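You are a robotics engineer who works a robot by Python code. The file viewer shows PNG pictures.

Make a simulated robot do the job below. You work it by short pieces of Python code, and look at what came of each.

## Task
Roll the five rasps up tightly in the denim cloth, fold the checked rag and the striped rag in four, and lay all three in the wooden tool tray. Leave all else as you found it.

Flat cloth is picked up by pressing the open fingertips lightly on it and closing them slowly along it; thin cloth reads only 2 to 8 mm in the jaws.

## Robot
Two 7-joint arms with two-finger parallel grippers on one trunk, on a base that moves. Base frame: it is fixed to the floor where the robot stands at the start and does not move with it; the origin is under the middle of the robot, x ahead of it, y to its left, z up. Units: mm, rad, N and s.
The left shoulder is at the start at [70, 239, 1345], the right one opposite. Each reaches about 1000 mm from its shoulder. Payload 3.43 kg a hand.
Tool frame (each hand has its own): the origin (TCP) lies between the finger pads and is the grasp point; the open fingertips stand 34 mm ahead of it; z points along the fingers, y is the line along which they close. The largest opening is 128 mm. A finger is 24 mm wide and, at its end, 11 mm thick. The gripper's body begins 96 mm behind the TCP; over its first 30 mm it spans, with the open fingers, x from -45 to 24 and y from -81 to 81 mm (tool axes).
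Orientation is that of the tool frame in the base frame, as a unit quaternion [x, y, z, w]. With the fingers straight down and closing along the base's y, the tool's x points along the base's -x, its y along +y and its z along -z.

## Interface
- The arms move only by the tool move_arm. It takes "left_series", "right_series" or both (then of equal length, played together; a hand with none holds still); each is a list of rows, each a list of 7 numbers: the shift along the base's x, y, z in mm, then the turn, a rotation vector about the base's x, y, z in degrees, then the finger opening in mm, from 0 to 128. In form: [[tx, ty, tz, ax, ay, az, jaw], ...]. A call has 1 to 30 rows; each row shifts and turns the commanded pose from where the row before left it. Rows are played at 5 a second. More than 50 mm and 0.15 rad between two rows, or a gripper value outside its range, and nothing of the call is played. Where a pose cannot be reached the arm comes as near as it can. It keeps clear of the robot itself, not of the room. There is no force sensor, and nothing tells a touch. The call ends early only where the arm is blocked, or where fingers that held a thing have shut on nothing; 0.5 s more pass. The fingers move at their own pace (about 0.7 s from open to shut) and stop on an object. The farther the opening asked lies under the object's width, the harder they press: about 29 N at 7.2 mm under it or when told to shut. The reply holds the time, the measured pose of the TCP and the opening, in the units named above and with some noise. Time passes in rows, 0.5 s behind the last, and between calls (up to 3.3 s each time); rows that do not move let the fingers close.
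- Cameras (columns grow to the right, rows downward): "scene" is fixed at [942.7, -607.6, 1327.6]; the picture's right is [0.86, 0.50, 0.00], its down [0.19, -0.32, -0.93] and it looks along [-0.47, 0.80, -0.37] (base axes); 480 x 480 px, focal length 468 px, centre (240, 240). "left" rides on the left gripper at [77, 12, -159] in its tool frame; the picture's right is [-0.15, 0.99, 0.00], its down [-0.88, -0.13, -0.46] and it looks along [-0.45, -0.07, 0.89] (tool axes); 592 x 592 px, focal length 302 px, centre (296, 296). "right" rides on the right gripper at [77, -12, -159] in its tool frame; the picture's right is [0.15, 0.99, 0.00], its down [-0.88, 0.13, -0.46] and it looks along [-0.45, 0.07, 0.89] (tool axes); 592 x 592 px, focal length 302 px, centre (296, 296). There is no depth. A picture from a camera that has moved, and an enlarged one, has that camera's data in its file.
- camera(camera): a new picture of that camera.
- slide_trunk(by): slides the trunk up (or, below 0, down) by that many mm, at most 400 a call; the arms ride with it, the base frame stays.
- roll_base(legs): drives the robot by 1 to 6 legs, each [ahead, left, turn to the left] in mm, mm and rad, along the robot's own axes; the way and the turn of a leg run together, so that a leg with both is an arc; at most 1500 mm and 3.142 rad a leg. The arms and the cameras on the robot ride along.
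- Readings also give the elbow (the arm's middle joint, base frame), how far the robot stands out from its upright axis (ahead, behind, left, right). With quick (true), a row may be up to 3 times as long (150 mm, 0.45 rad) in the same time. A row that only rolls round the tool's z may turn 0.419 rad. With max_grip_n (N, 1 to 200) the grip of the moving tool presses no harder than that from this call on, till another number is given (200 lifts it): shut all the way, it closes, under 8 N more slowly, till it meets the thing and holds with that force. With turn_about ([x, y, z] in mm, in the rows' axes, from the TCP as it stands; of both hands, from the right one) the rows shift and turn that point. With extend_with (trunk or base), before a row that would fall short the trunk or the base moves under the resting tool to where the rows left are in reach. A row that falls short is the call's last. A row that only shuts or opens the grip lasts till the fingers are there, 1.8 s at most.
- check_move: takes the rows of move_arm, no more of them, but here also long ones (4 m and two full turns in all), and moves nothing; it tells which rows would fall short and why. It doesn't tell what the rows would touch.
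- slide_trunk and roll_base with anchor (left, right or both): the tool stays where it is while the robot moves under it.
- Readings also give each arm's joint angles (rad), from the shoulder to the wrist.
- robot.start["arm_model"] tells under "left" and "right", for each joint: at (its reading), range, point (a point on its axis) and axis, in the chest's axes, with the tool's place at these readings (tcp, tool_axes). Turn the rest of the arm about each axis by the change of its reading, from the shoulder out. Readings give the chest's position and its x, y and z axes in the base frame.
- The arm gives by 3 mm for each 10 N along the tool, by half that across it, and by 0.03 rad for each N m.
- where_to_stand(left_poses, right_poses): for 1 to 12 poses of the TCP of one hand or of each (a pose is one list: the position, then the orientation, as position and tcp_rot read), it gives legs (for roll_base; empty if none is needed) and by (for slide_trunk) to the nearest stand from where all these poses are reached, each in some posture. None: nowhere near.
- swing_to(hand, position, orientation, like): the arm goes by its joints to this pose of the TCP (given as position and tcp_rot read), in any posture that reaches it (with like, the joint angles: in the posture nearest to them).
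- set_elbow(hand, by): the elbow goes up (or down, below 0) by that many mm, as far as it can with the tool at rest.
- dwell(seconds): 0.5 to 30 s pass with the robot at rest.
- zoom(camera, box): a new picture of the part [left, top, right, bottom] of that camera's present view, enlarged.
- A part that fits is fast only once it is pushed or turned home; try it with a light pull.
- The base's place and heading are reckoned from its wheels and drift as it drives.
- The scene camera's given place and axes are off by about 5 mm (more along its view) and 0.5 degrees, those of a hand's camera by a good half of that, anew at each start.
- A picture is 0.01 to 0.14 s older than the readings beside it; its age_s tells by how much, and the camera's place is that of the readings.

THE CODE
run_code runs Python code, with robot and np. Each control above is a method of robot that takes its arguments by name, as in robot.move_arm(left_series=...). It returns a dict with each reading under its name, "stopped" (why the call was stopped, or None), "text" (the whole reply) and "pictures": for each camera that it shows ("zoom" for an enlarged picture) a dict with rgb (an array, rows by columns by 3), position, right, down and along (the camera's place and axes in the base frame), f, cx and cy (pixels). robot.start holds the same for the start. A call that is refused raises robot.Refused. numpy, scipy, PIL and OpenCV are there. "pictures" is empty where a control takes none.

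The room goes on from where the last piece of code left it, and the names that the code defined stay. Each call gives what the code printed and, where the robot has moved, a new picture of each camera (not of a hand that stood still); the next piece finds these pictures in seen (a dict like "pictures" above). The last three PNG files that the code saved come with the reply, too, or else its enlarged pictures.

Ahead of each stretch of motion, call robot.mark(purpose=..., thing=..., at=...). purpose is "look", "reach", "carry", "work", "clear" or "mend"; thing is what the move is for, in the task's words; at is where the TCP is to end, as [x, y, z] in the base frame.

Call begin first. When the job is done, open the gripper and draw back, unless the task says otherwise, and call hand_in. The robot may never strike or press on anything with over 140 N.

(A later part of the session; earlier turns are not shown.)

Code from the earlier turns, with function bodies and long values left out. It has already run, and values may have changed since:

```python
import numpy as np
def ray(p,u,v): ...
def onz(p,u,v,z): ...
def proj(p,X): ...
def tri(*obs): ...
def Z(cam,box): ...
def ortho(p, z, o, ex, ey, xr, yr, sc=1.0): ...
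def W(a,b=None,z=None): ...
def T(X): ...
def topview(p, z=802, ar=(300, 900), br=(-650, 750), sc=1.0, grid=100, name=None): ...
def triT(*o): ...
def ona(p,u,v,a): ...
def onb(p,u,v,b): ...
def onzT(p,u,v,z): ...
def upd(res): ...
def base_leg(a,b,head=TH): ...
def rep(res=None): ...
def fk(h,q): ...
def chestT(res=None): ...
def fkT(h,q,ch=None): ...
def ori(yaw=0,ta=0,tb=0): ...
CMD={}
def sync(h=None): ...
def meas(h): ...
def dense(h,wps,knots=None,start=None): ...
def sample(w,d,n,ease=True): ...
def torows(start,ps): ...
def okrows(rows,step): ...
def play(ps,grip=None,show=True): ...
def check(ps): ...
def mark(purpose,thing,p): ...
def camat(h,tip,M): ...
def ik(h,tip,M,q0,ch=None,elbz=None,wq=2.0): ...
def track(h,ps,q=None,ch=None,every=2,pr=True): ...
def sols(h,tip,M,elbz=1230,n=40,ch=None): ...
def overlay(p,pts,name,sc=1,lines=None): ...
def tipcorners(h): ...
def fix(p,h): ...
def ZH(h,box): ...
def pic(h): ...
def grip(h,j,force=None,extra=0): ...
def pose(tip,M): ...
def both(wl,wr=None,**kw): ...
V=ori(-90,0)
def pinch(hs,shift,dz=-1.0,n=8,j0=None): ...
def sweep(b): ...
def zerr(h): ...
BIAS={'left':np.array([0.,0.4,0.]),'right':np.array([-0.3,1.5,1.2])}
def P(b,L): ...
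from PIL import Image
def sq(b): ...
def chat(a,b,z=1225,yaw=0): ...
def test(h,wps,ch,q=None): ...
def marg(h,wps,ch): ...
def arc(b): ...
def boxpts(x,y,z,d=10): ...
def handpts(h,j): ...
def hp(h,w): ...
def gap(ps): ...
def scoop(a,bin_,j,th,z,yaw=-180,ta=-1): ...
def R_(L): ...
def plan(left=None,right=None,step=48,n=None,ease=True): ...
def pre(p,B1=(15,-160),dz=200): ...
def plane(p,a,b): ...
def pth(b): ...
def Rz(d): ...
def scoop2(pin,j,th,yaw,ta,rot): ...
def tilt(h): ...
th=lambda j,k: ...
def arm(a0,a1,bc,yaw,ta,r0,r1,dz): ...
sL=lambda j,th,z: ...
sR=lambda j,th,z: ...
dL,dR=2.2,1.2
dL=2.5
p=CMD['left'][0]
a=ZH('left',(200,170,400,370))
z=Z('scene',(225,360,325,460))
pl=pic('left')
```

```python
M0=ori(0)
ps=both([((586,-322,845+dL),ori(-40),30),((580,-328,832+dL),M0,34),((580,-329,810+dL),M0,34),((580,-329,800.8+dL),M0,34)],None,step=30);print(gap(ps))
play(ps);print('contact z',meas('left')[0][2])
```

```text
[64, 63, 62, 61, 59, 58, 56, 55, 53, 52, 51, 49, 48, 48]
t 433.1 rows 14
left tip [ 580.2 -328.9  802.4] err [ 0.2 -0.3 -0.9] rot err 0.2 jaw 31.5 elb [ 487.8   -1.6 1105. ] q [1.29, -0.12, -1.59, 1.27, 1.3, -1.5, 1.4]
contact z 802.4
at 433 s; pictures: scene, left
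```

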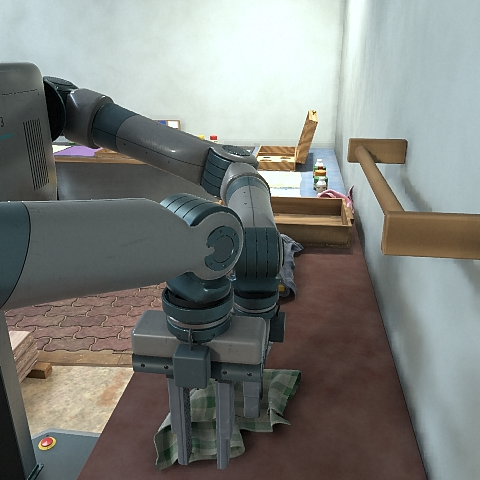

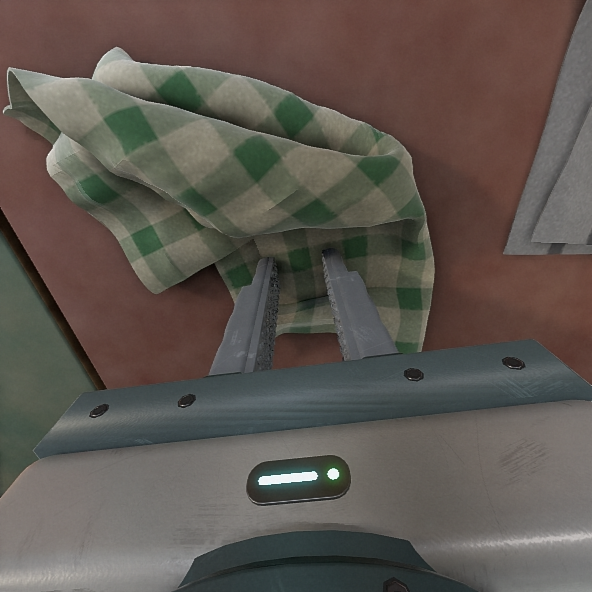

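```python
res=pinch(['left'],{'left':(0,0,0)},dz=0,n=8)
if res['left_gripper_width']>1:
    play(both([((581,-322,818+dL),M0,0),((584,-305,845+dL),M0,0)],None,n=4))
z=Z('scene',(225,350,335,460));Image.fromarray(z['rgb']).resize((900,900),Image.LANCZOS).save('s.png')
```

```text
t 436.7 rows 9
left tip [ 580.6 -328.7  802.6] err [ 0.6 -0.1 -0.7] rot err 0.4 jaw 3.0 elb [ 487.8   -1.6 1105. ] q [1.29, -0.12, -1.58, 1.27, 1.3, -1.51, 1.39]
t 438.0 rows 4
left tip [ 584.4 -304.9  845.2] err [ 0.4 -0.3 -2.3] rot err 0.4 jaw 2.7 elb [ 499.    25.2 1131. ] q [1.36, -0.06, -1.56, 1.37, 1.35, -1.55, 1.42]
at 438 s; pictures: scene, left, s.png
```

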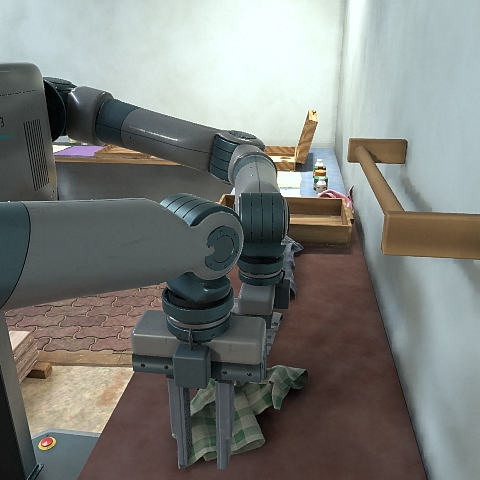

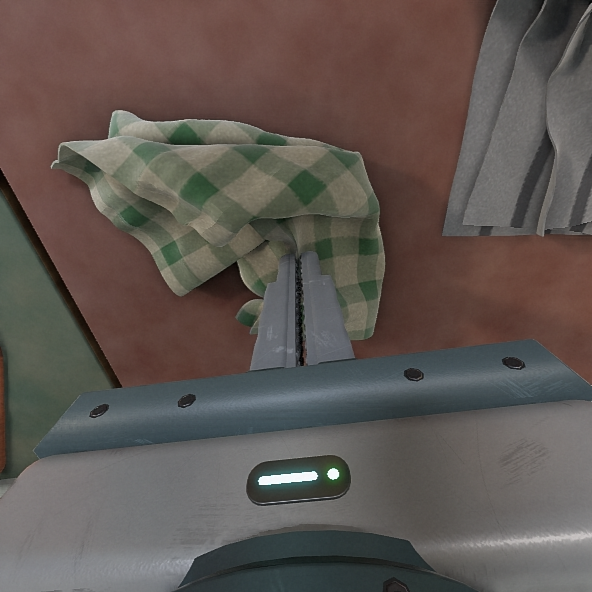

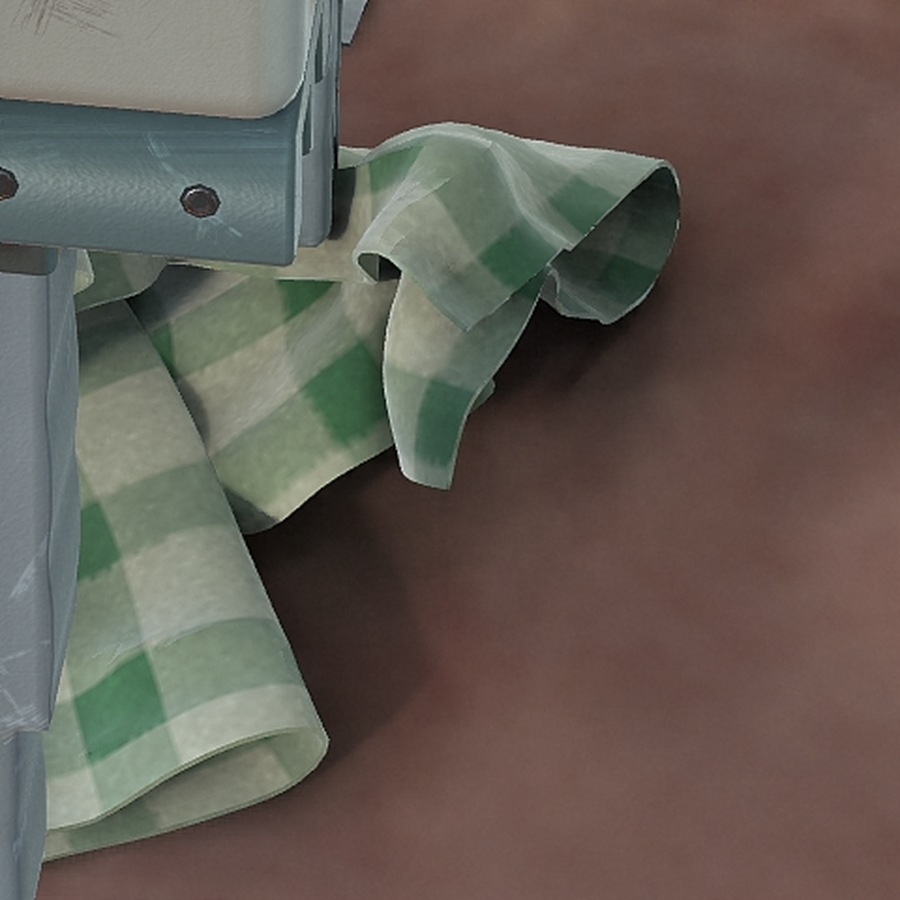

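```python
z=Z('scene',(255,355,315,415));Image.fromarray(z['rgb']).resize((960,960),Image.LANCZOS).save('s.png')
b=ZH('right',(300,0,520,120));Image.fromarray(b['rgb']).resize((900,900),Image.LANCZOS).save('r.png')
a=ZH('left',(200,220,400,380));Image.fromarray(a['rgb']).resize((900,900),Image.LANCZOS).save('l.png')
```

```text
at 438 s; pictures: s.png, r.png, l.png
```

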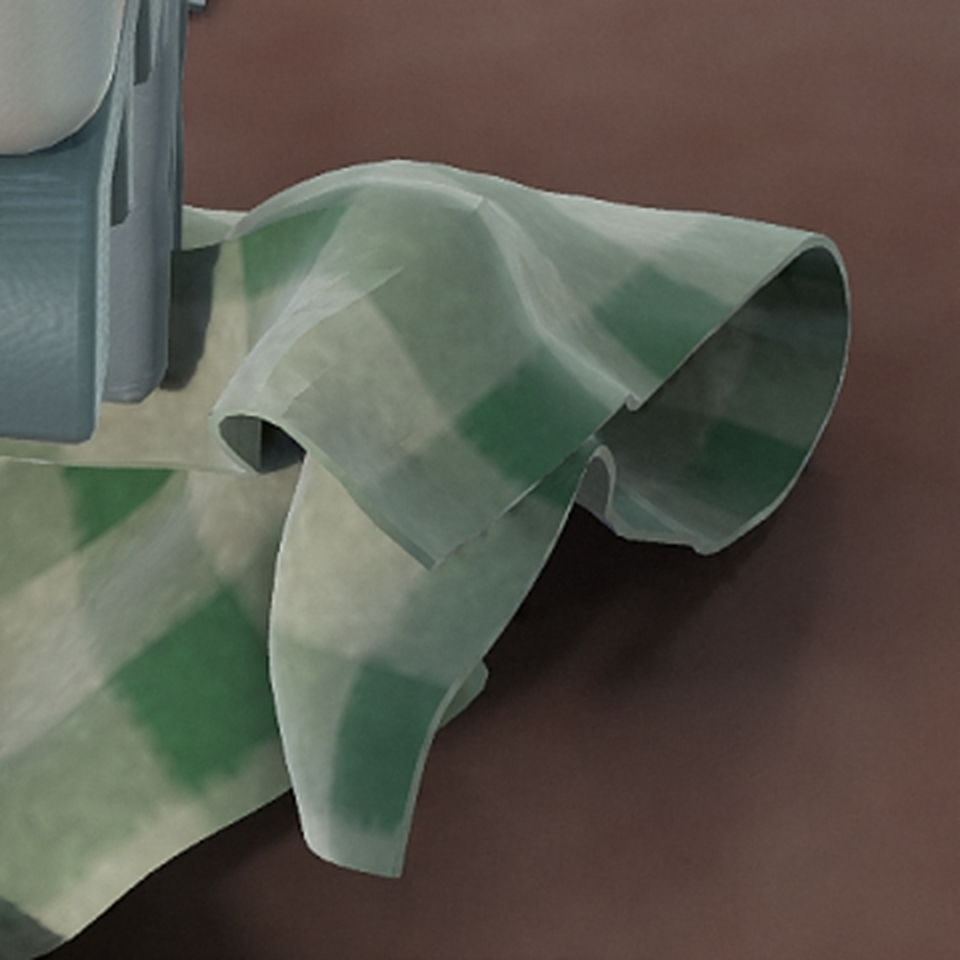

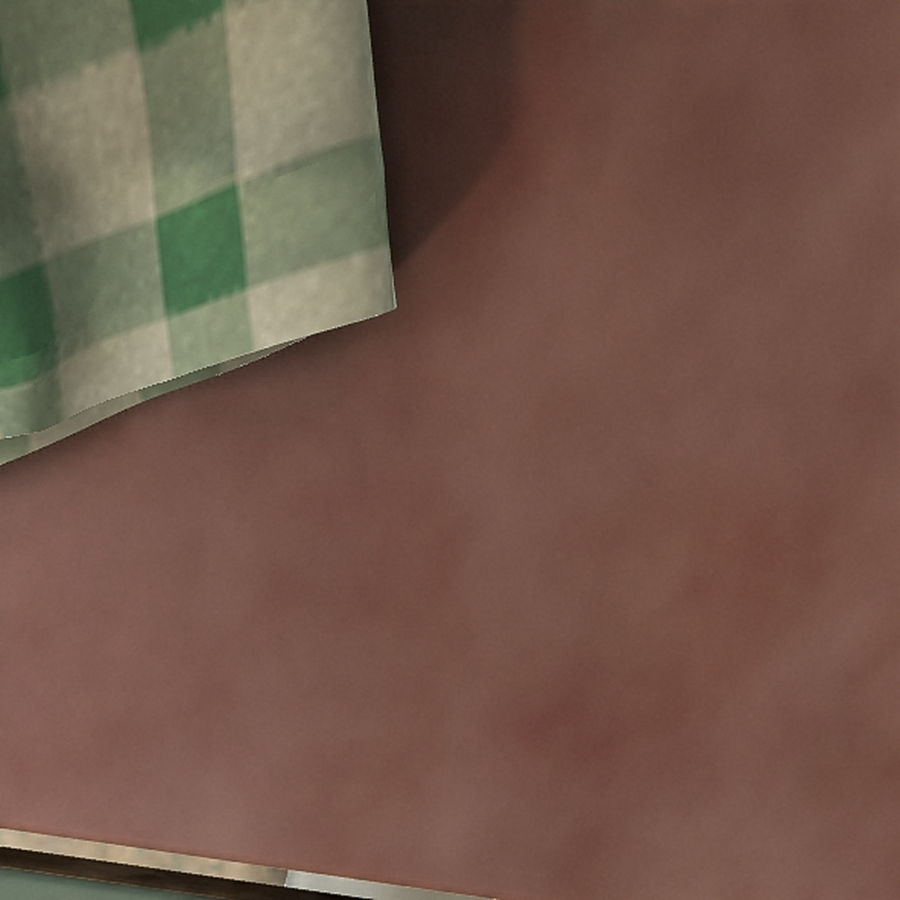

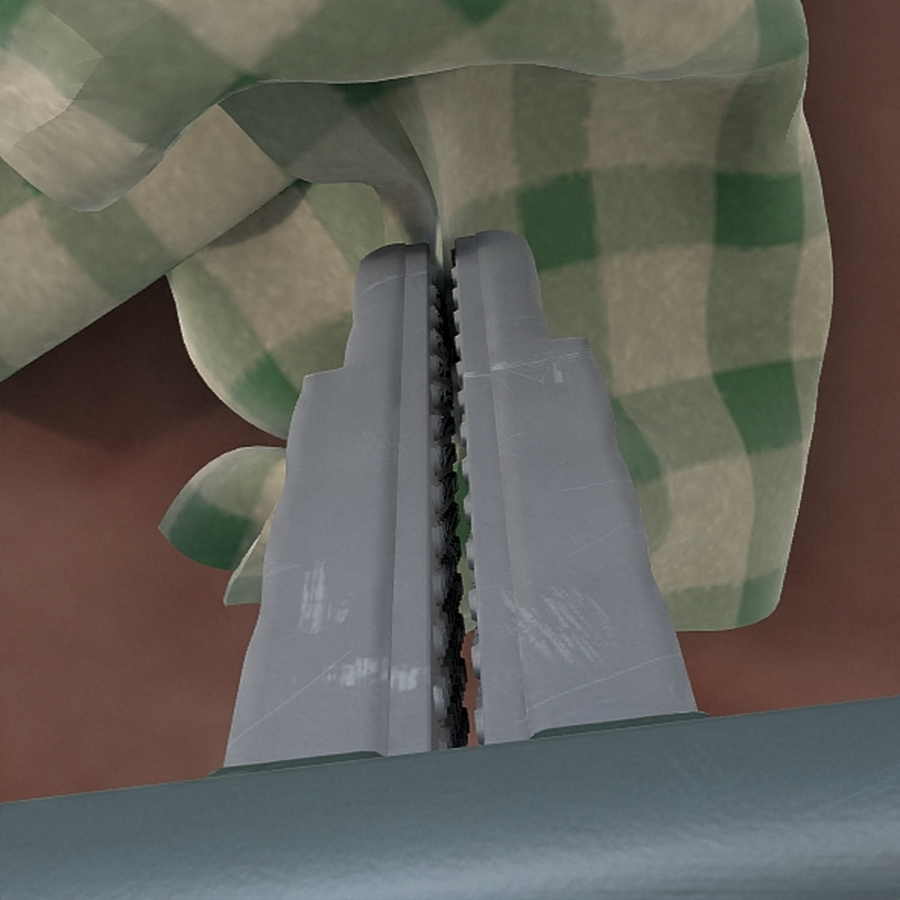

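```python
play(both([((590,-290,890+dL),M0,0),((595,-270,950+dL),M0,0)],None,step=25))
z=Z('scene',(160,260,360,460));Image.fromarray(z['rgb']).resize((960,960),Image.LANCZOS).save('s.png')
```

```text
t 440.0 rows 7
left tip [ 595.1 -270.   951.1] err [ 0.1 -0.4 -1.4] rot err 0.4 jaw 2.7 elb [ 510.1   59.6 1192. ] q [1.5, 0.02, -1.46, 1.46, 1.48, -1.67, 1.42]
at 440 s; pictures: scene, left, s.png
```

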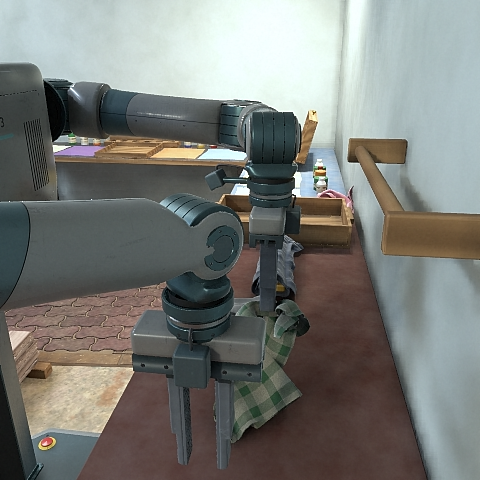

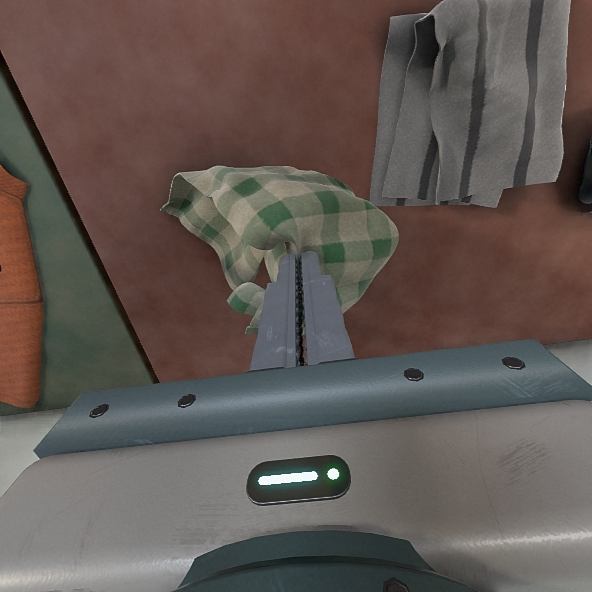

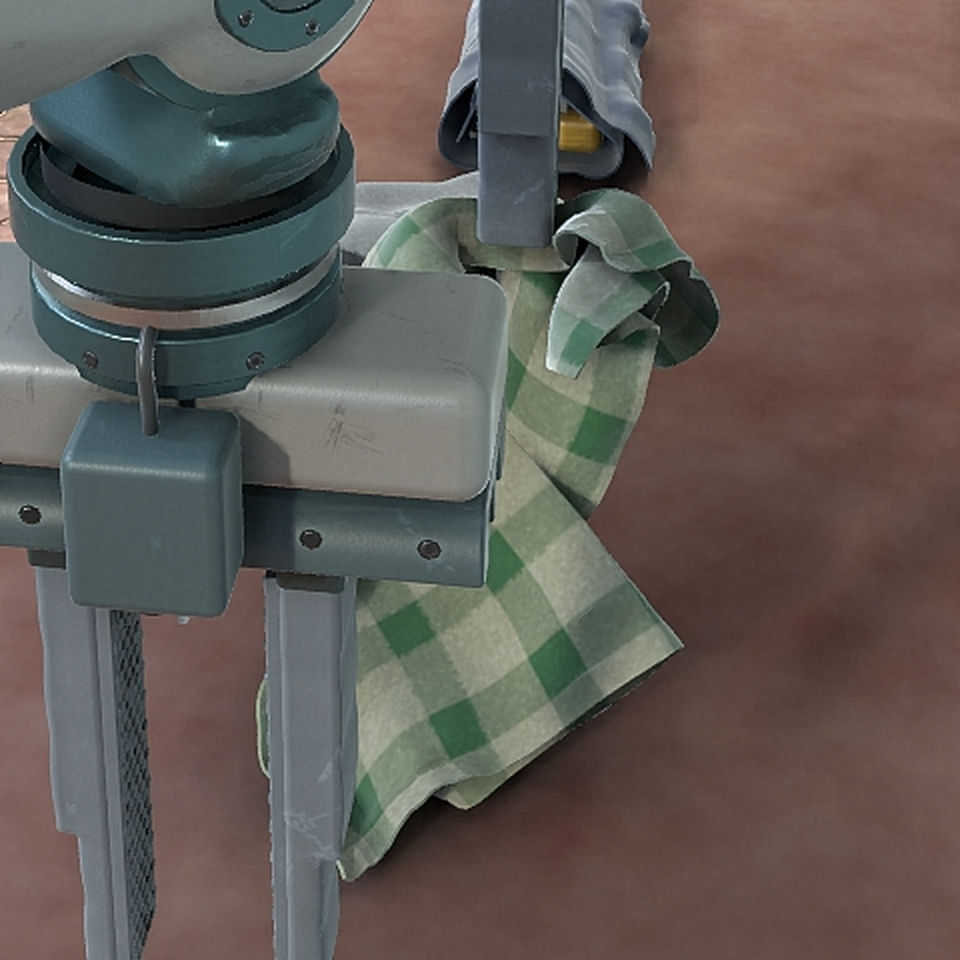

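```python
z=Z('scene',(255,290,320,355));Image.fromarray(z['rgb']).resize((960,960),Image.LANCZOS).save('s.png')
a=ZH('left',(205,225,345,365));Image.fromarray(a['rgb']).resize((900,900),Image.LANCZOS).save('l.png')
pr=pic('right');Image.fromarray(pr['rgb']).save('r.png')
```

```text
at 440 s; pictures: s.png, l.png, r.png
```

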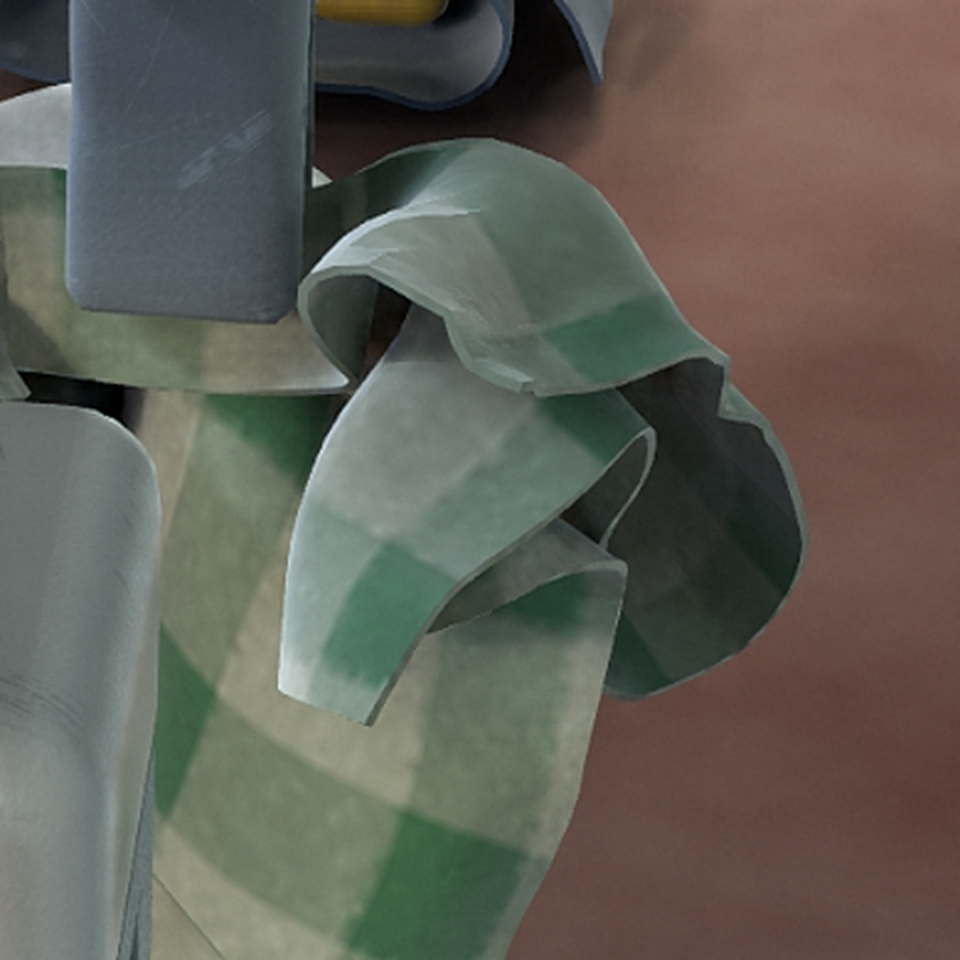

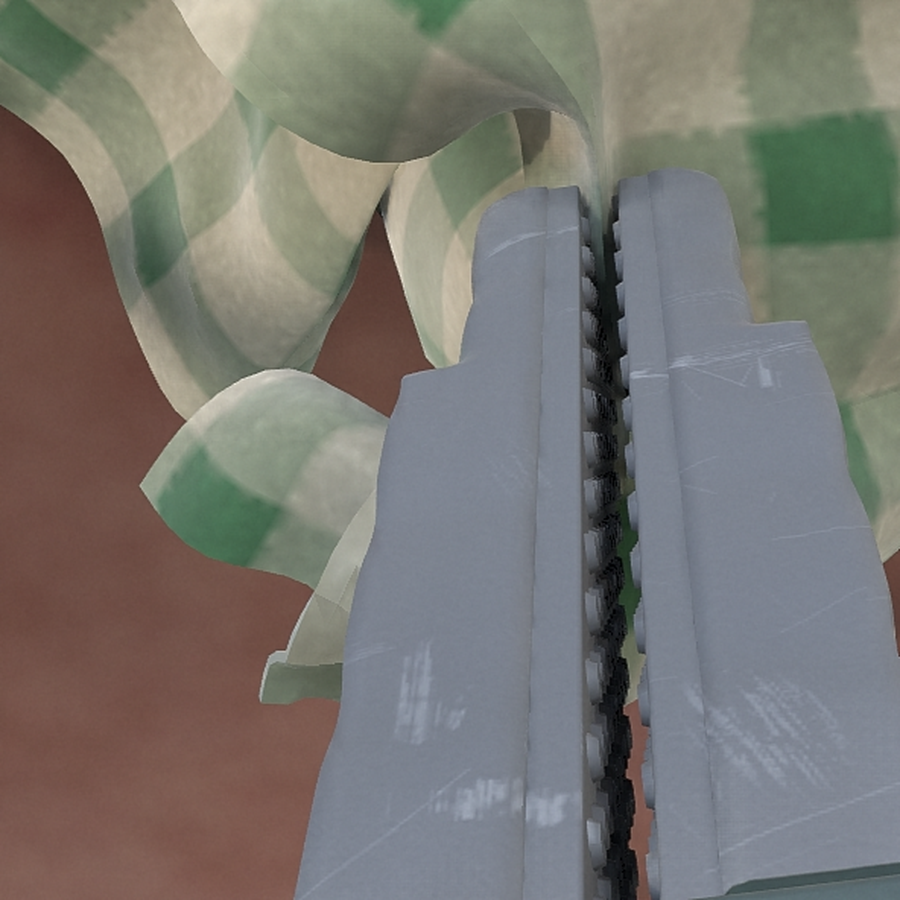

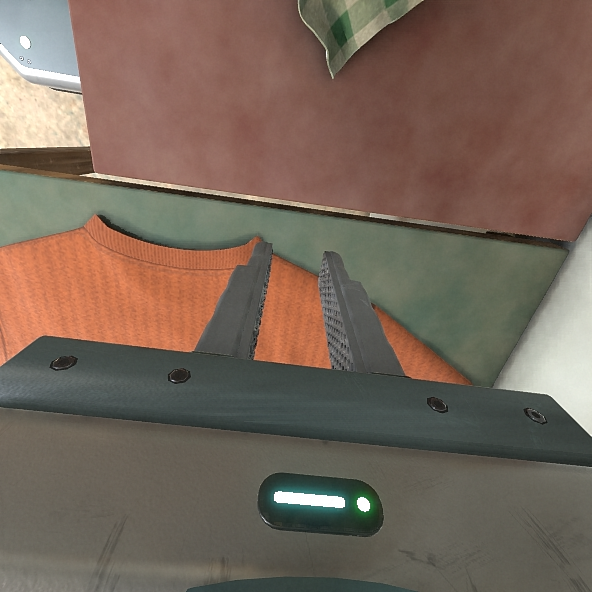

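```python
k=592/900
tipB,e=triT((z,372/2,724/2),(a,141*k,486*k));print(tipB,e)
g,e=triT((z,385/2,610/2),(a,220*k,505*k));print('green',g,e)
cA,e=triT((z,532/2,392/2),(a,262*k,700*k));print('A',cA,e)
```

```text
[ 618.8 -331.8  934.1] [0.1, 0.1]
green [ 619.4 -321.   940.6] [0.1, 0.1]
A [ 633.  -315.4  963.7] [0.1, 0.1]
at 440 s; pictures: none, as the robot has not moved
```

```python
M60=ori(-90,0,60)
mark('mend','checked rag',(620,-314,934))
wr=[((585,-450,935),ori(-90,0,30),40),((618,-375,966),M60,44),((620,-314,934+dR),M60,44)]
ps=both(None,wr,step=35);print(gap(ps));check(ps)
print('max a',max(hp('right',w)[:,0].max() for w in ps['right']))
```

```text
[91, 92, 95, 100, 107, 117, 117, 97, 69, 41, 25]
11 rows: every row is in reach
max a 685.6999999999999
at 440 s; pictures: scene
```

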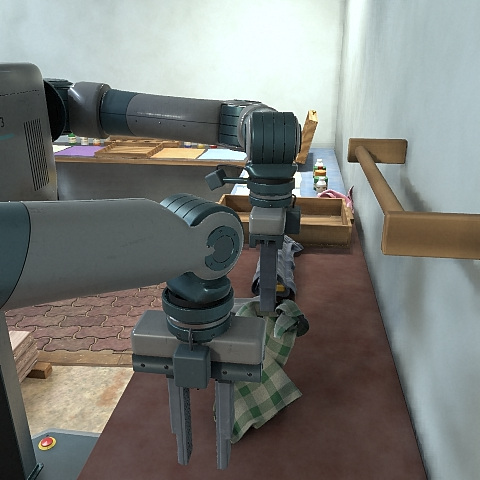

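```python
play(ps)
b=ZH('right',(210,130,390,310));Image.fromarray(b['rgb']).resize((900,900),Image.LANCZOS).save('r.png')
a=ZH('left',(165,205,345,385));Image.fromarray(a['rgb']).resize((900,900),Image.LANCZOS).save('l.png')
```

```text
t 443.3 rows 11
right tip [ 619.1 -313.7  934.1] err [-0.6 -1.2 -2.3] rot err 0.3 jaw 44.5 elb [ 342.3 -733.9 1143. ] q [1.27, 0.97, -1.53, 1.65, -0.71, 0.87, -1.38]
at 443 s; pictures: scene, right, r.png, l.png
```

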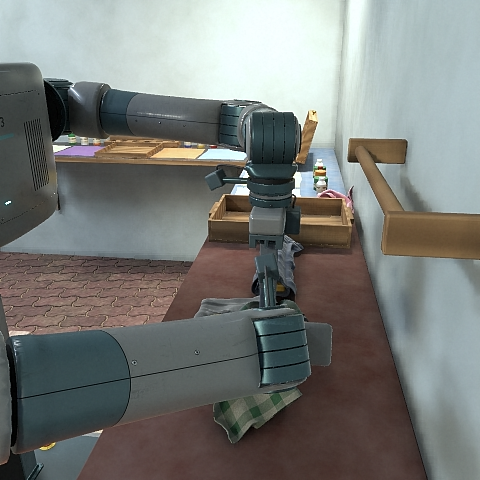

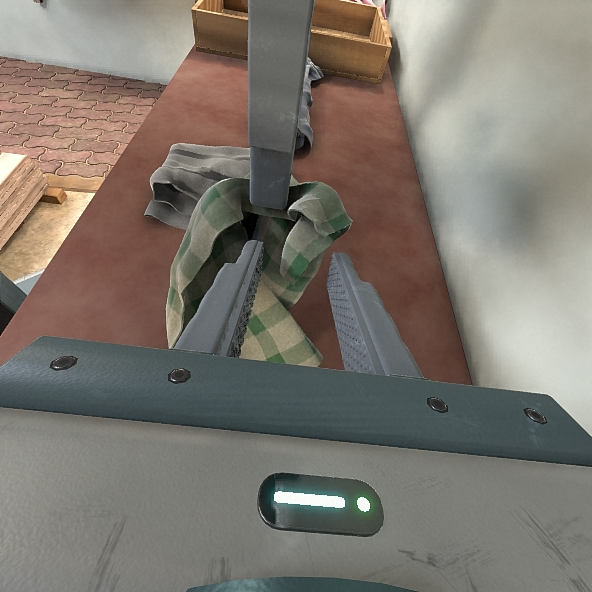

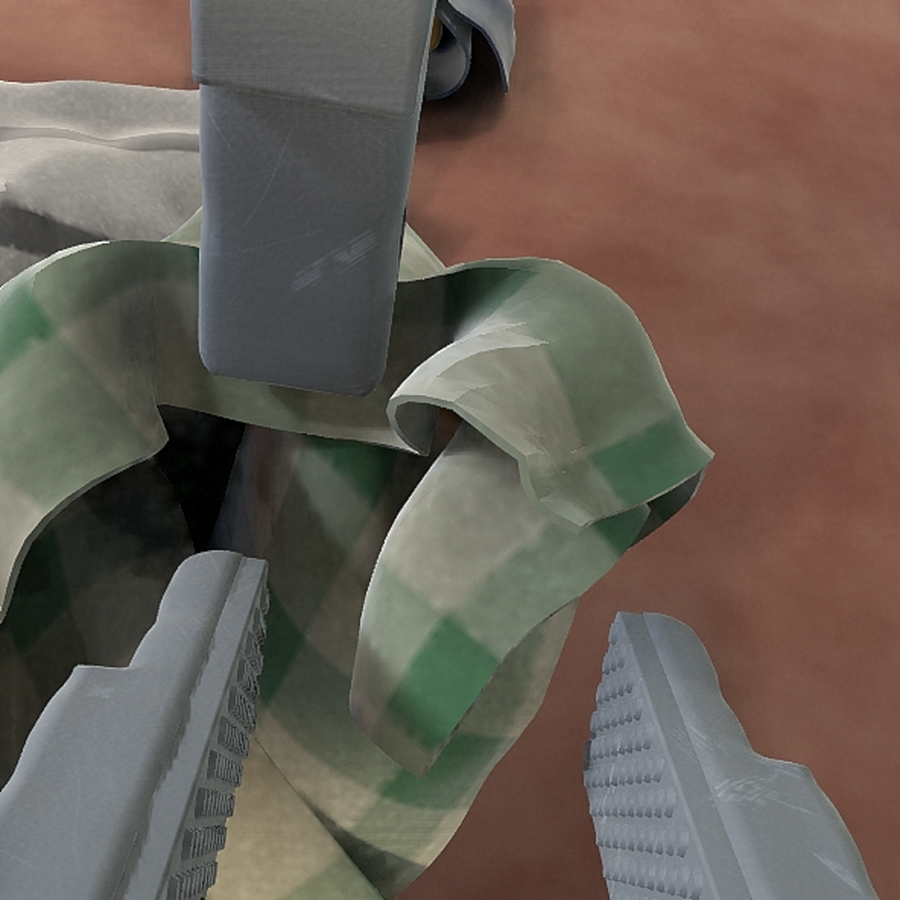

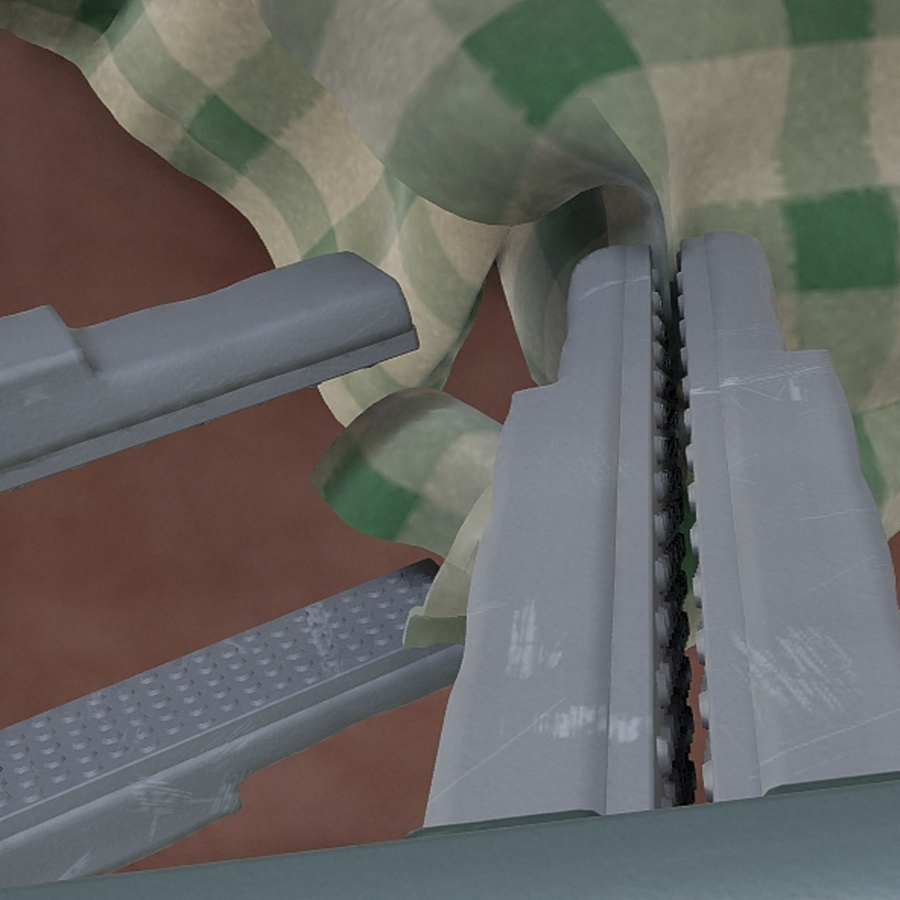

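```python
p=CMD['right'][0]+[0,5,-1]
play({'right':[[p,M60,40.],[p,M60,28.],[p,M60,16.],[p,M60,6.],[p,M60,0.]]},grip=6)
p=CMD['right'][0]
play({'right':[[p+np.array([0,-0.75,-0.66])*d,M60,0.] for d in (4,9,15,22,30,38)]})
b=ZH('right',(190,60,410,280));Image.fromarray(b['rgb']).resize((900,900),Image.LANCZOS).save('r.png')
a=ZH('left',(145,185,365,405));Image.fromarray(a['rgb']).resize((900,900),Image.LANCZOS).save('l.png')
```

```text
t 447.4 rows 5
right tip [ 620.2 -309.1  933.1] err [ 0.5 -1.6 -2.3] rot err 0.4 jaw 3.4 elb [ 344.3 -731.5 1142. ] q [1.27, 0.96, -1.53, 1.65, -0.71, 0.86, -1.38]
t 449.0 rows 6
right tip [ 619.2 -335.8  909. ] err [-0.5  0.2 -1.3] rot err 0.6 jaw 2.7 elb [ 333.5 -736.7 1129. ] q [1.21, 0.98, -1.5, 1.6, -0.69, 0.9, -1.47]
at 450 s; pictures: scene, right, r.png, l.png
```

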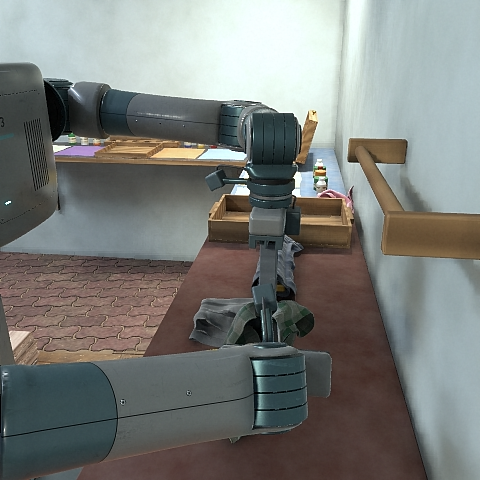

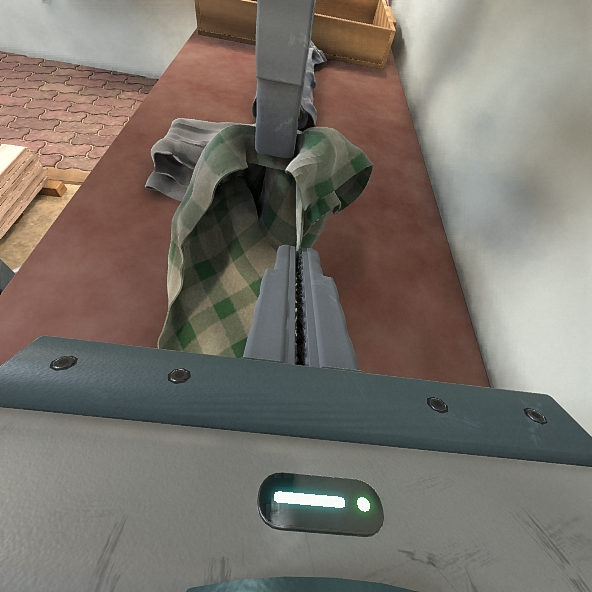

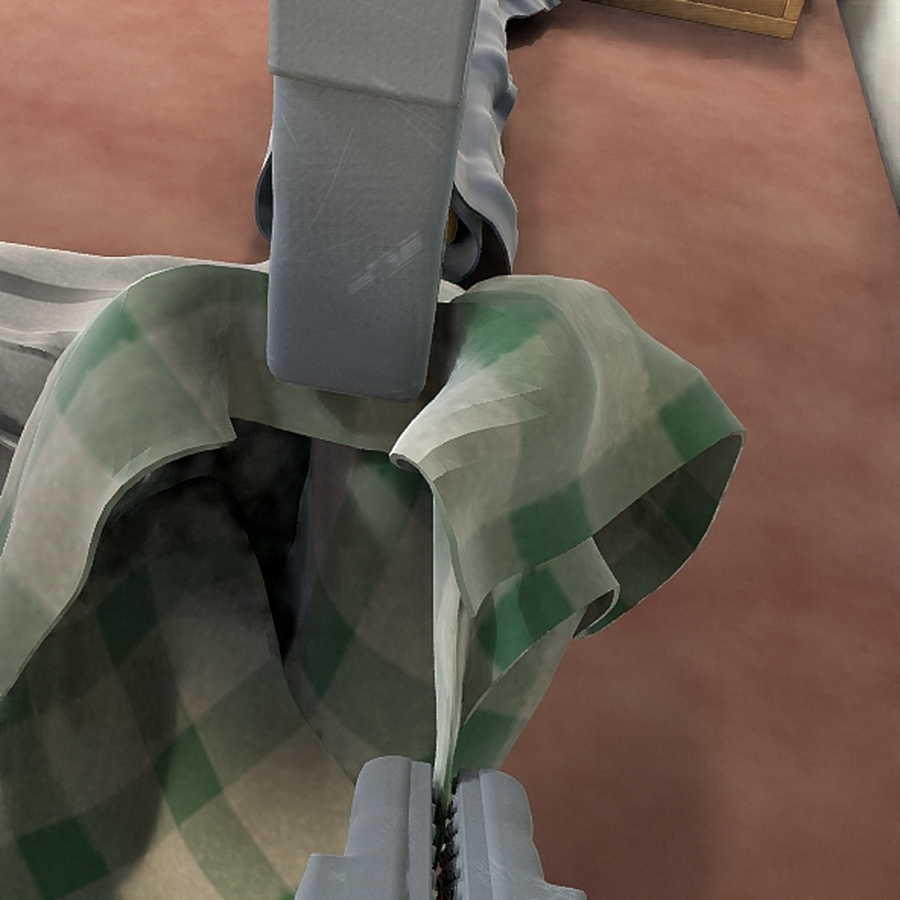

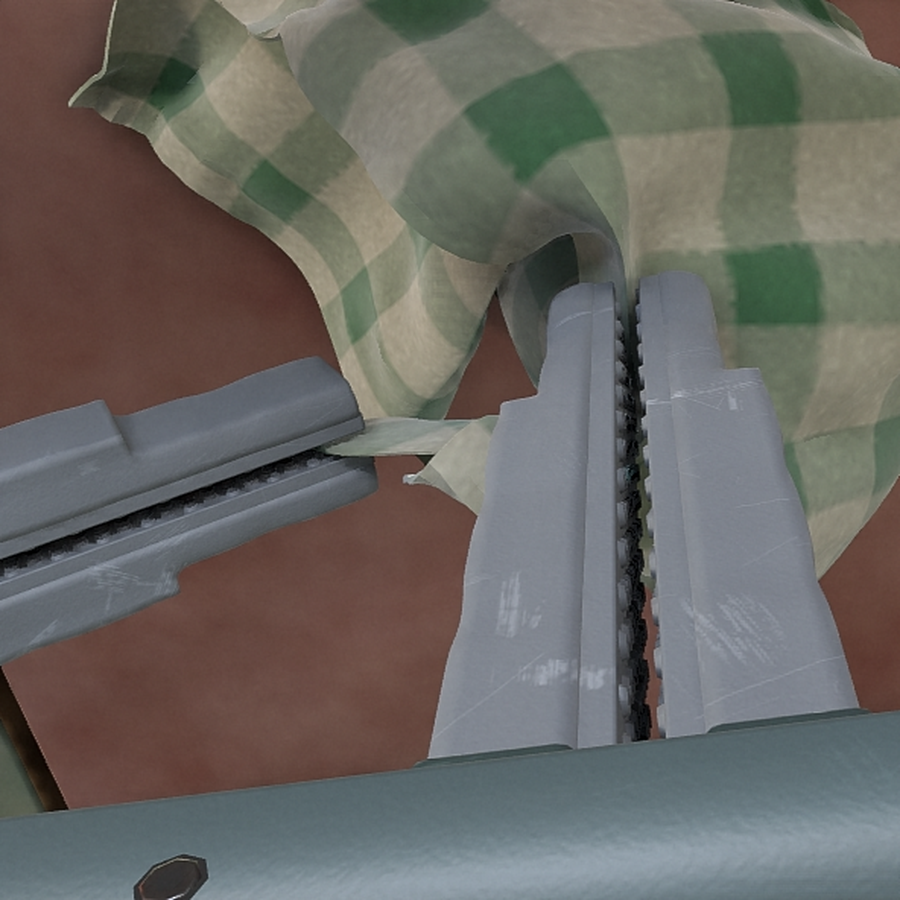

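```python
u=np.array([0,-0.75,-0.66]);e0=np.array([0,-1.6,-2.3])
for i in range(3):
    p=CMD['right'][0]
    res=play({'right':[[p+u*2,M60,0.],[p+u*4,M60,0.]]},grip=15,show=False)
    e=meas('right')[0]-CMD['right'][0]-e0
    print(i,'lag along pull',round(float(-e@u),1),'jaw',res['right_gripper_width'],'left',meas('left')[0],res['left_gripper_width'])
    if -e@u<1.0 or -e@u>5: break
b=ZH('right',(190,60,410,280));Image.fromarray(b['rgb']).resize((900,900),Image.LANCZOS).save('r.png')
```

```text
0 lag along pull 3.1 jaw 2.7 left [ 594.8 -272.   949.4] 2.7
1 lag along pull 4.7 jaw 2.7 left [ 594.8 -272.8  949. ] 2.7
2 lag along pull 5.8 jaw 2.7 left [ 594.6 -273.6  948.5] 2.7
at 452 s; pictures: scene, right, r.png
```

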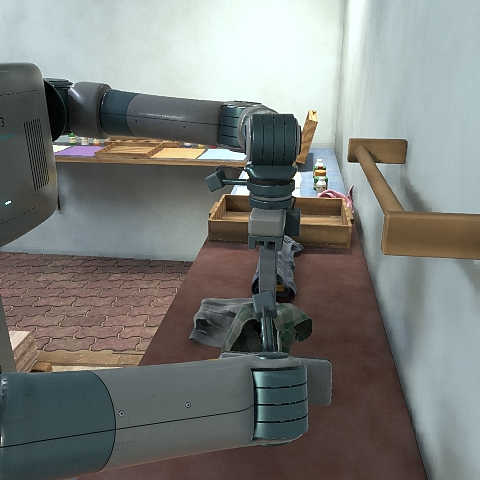

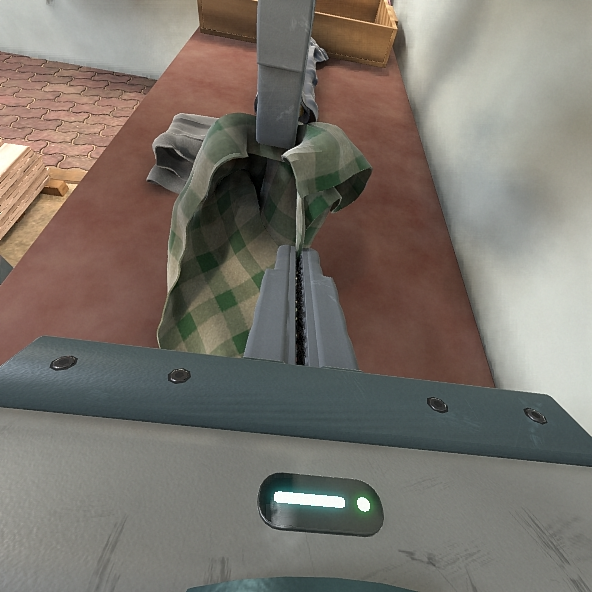

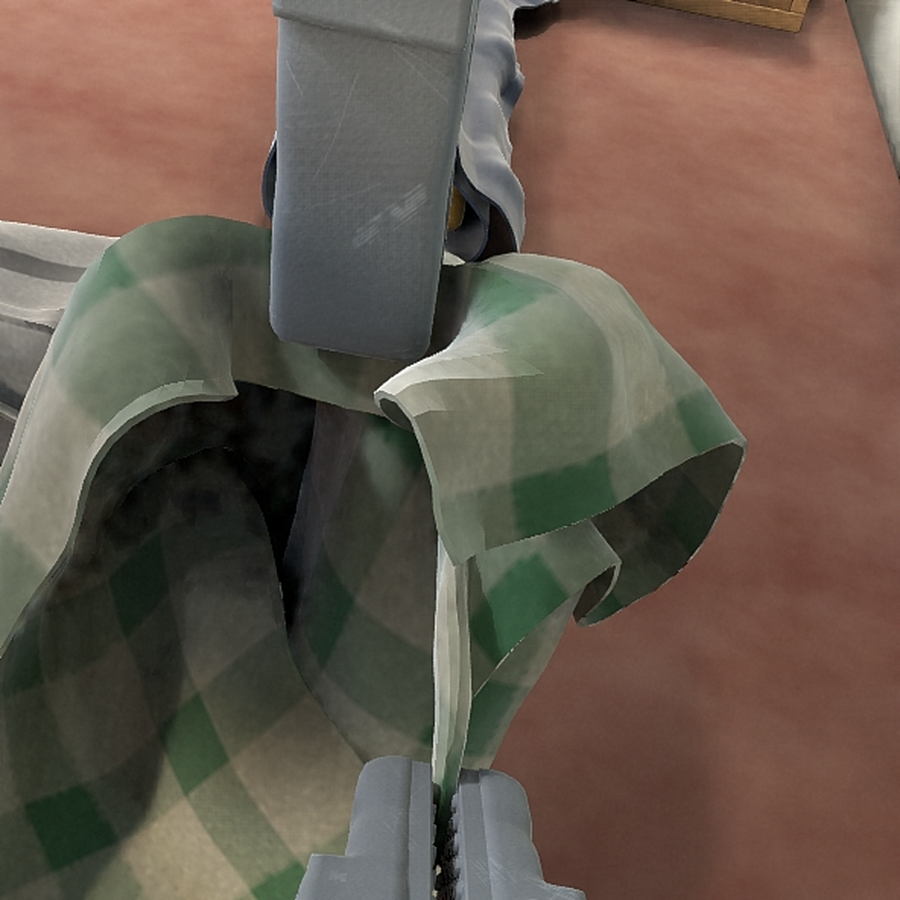

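```python
rep()
r=robot.camera(camera="scene")
from PIL import Image
Image.fromarray(r['pictures']['scene']['rgb']).save('/tmp/s.png')
r=robot.camera(camera="left")
Image.fromarray(r['pictures']['left']['rgb']).save('/tmp/l.png')
r=robot.camera(camera="right")
Image.fromarray(r['pictures']['right']['rgb']).save('/tmp/r.png')
print(r['text'])
```

```text
t 451.7 stopped None
left T [ 594.8 -273.2  982.5] jaw 2.7 x [-1.0, 0.01, 0.0] z [-0.0, -0.01, -1.0] elb [ 510.1   59.6 1190. ] q [1.49, 0.02, -1.46, 1.46, 1.48, -1.66, 1.41]
right T [ 619.4 -371.   919.3] jaw 2.7 x [-0.01, 0.49, 0.87] z [-0.0, 0.87, -0.49] elb [ 331.3 -736.9 1125. ] q [1.19, 0.98, -1.5, 1.58, -0.68, 0.92, -1.5]
base [  13.6 -160.4] 0.004 chest z 1221.2
taken
at 452 s; pictures: s.png, l.png, r.png
```

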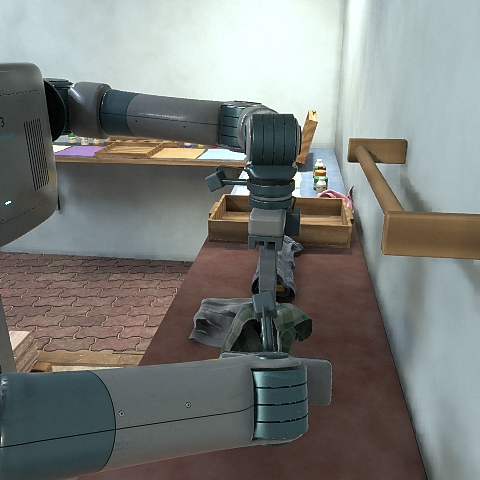

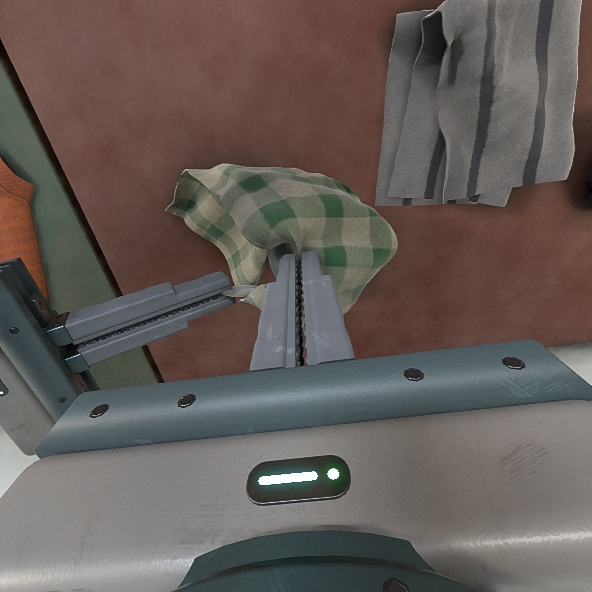

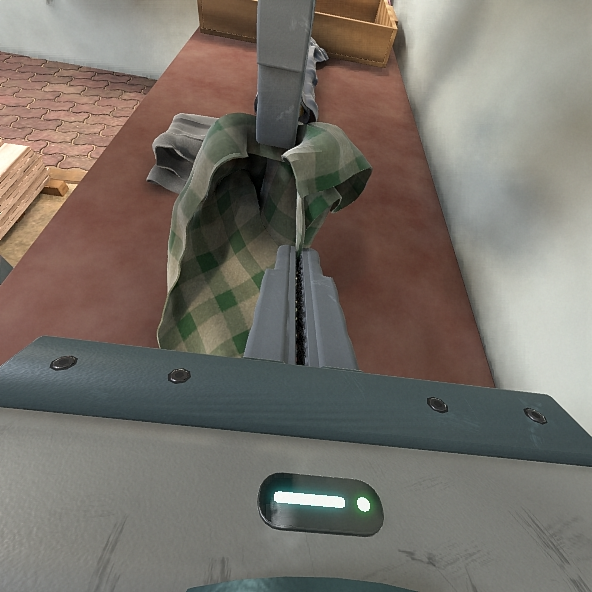

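```python
p=ZH('right',(200,90,400,290));Image.fromarray(p['rgb']).save('/tmp/r.png')
p=ZH('left',(160,150,410,400));Image.fromarray(p['rgb']).save('/tmp/l.png')
p=Z('scene',(205,275,325,395));Image.fromarray(p['rgb']).save('/tmp/s.png')
print(CMD, BIAS)
```

```text
{'left': [array([ 595. , -269.6,  952.5]), array([[-1.,  0.,  0.],
       [ 0.,  1.,  0.],
       [ 0.,  0., -1.]]), 0.0], 'right': [array([ 619.7, -345. ,  902.4]), array([[-0. ,  1. ,  0. ],
       [ 0.5,  0. ,  0.9],
       [ 0.9,  0. , -0.5]]), 0.0]} {'left': array([0. , 0.4, 0. ]), 'right': array([-0.3,  1.5,  1.2])}
at 452 s; pictures: r.png, l.png, s.png
```

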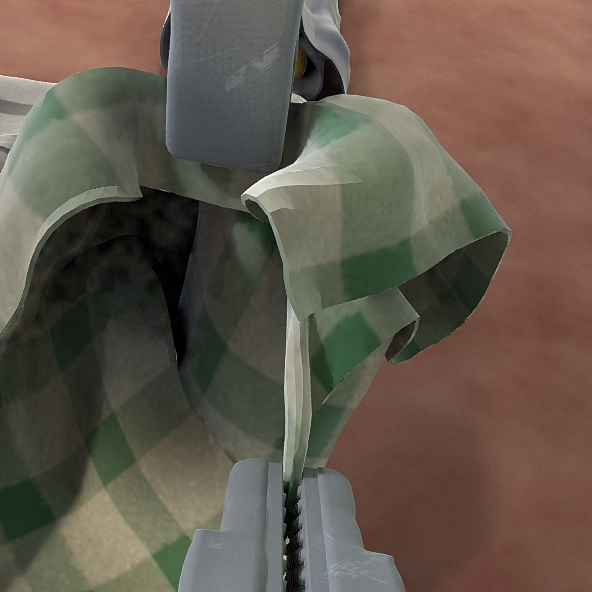

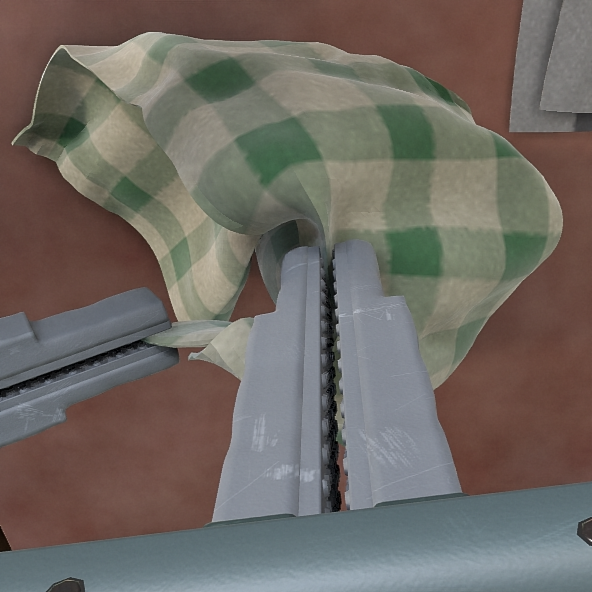

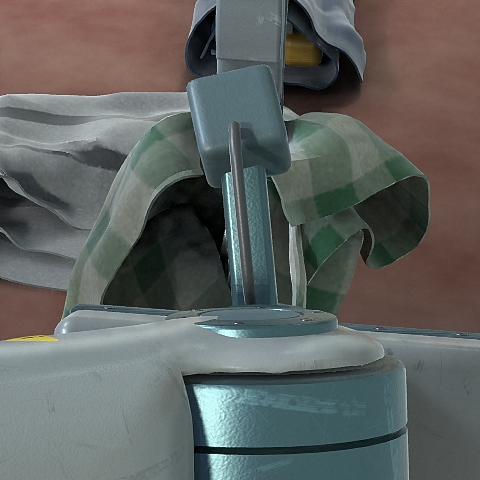

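```python
print(e0,u)
p0=CMD['right'][0].copy()
mark('mend','checked rag',p0+u*12)
ps={'right':[[p0+u*d,M60,0.] for d in (0,3,6,9,12,12)]}
res=play(ps,grip=200)
p,M=meas('right');e=p-CMD['right'][0]-e0
print('lag',e@u, 'left',meas('left')[0])
p=ZH('right',(200,90,400,290));Image.fromarray(p['rgb']).save('/tmp/r.png')
```

```text
[ 0.  -1.6 -2.3] [ 0.  -0.8 -0.7]
t 453.1 rows 6
right tip [ 619.7 -349.4  895.8] err [-0.   4.6  1.4] rot err 0.9 jaw 2.3 elb [ 328.6 -738.  1122. ] q [1.17, 0.99, -1.49, 1.56, -0.67, 0.93, -1.52]
lag -7.059398771989149 left [ 594.1 -274.3  947.8]
at 453 s; pictures: scene, right, r.png
```

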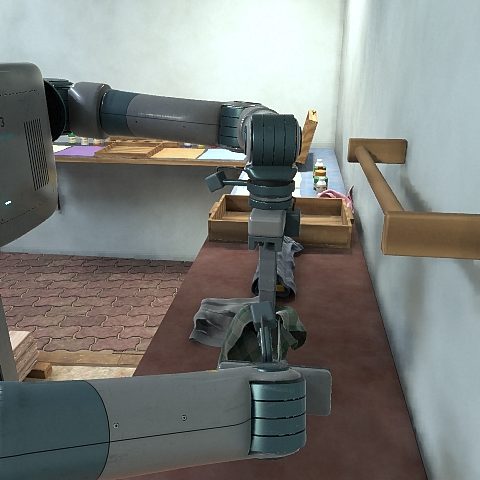

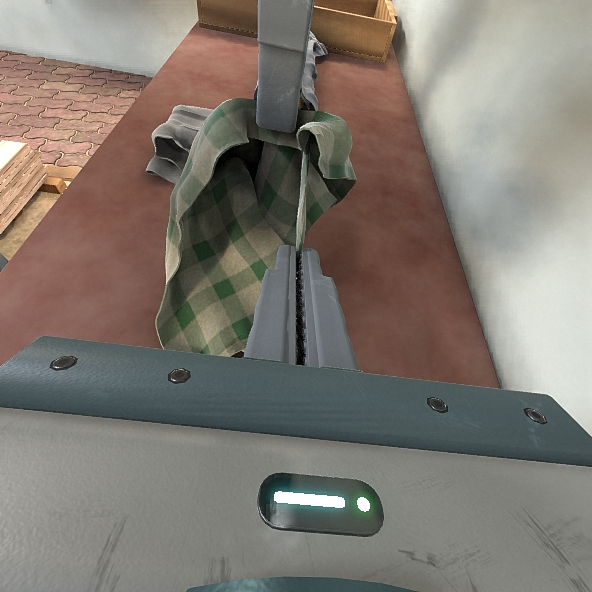

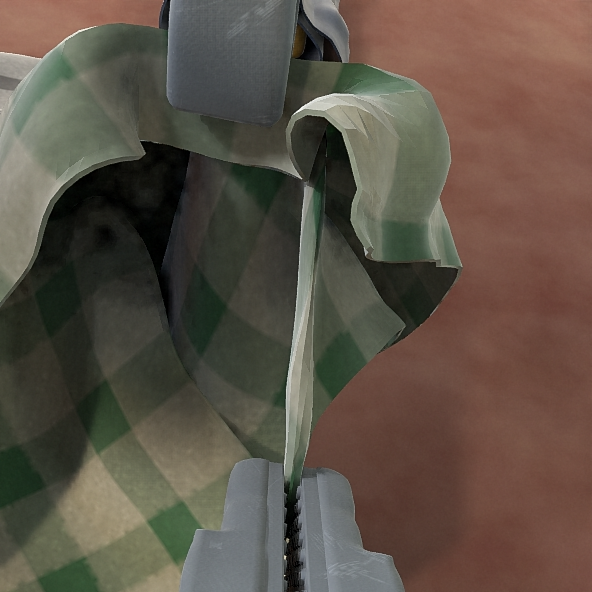

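```python
p=ZH('right',(270,105,360,195));Image.fromarray(p['rgb']).save('/tmp/r.png')
p=ZH('left',(190,220,370,400));Image.fromarray(p['rgb']).save('/tmp/l.png')
p=Z('scene',(235,290,315,370));Image.fromarray(p['rgb']).save('/tmp/s.png')
```

```text
at 453 s; pictures: r.png, l.png, s.png
```

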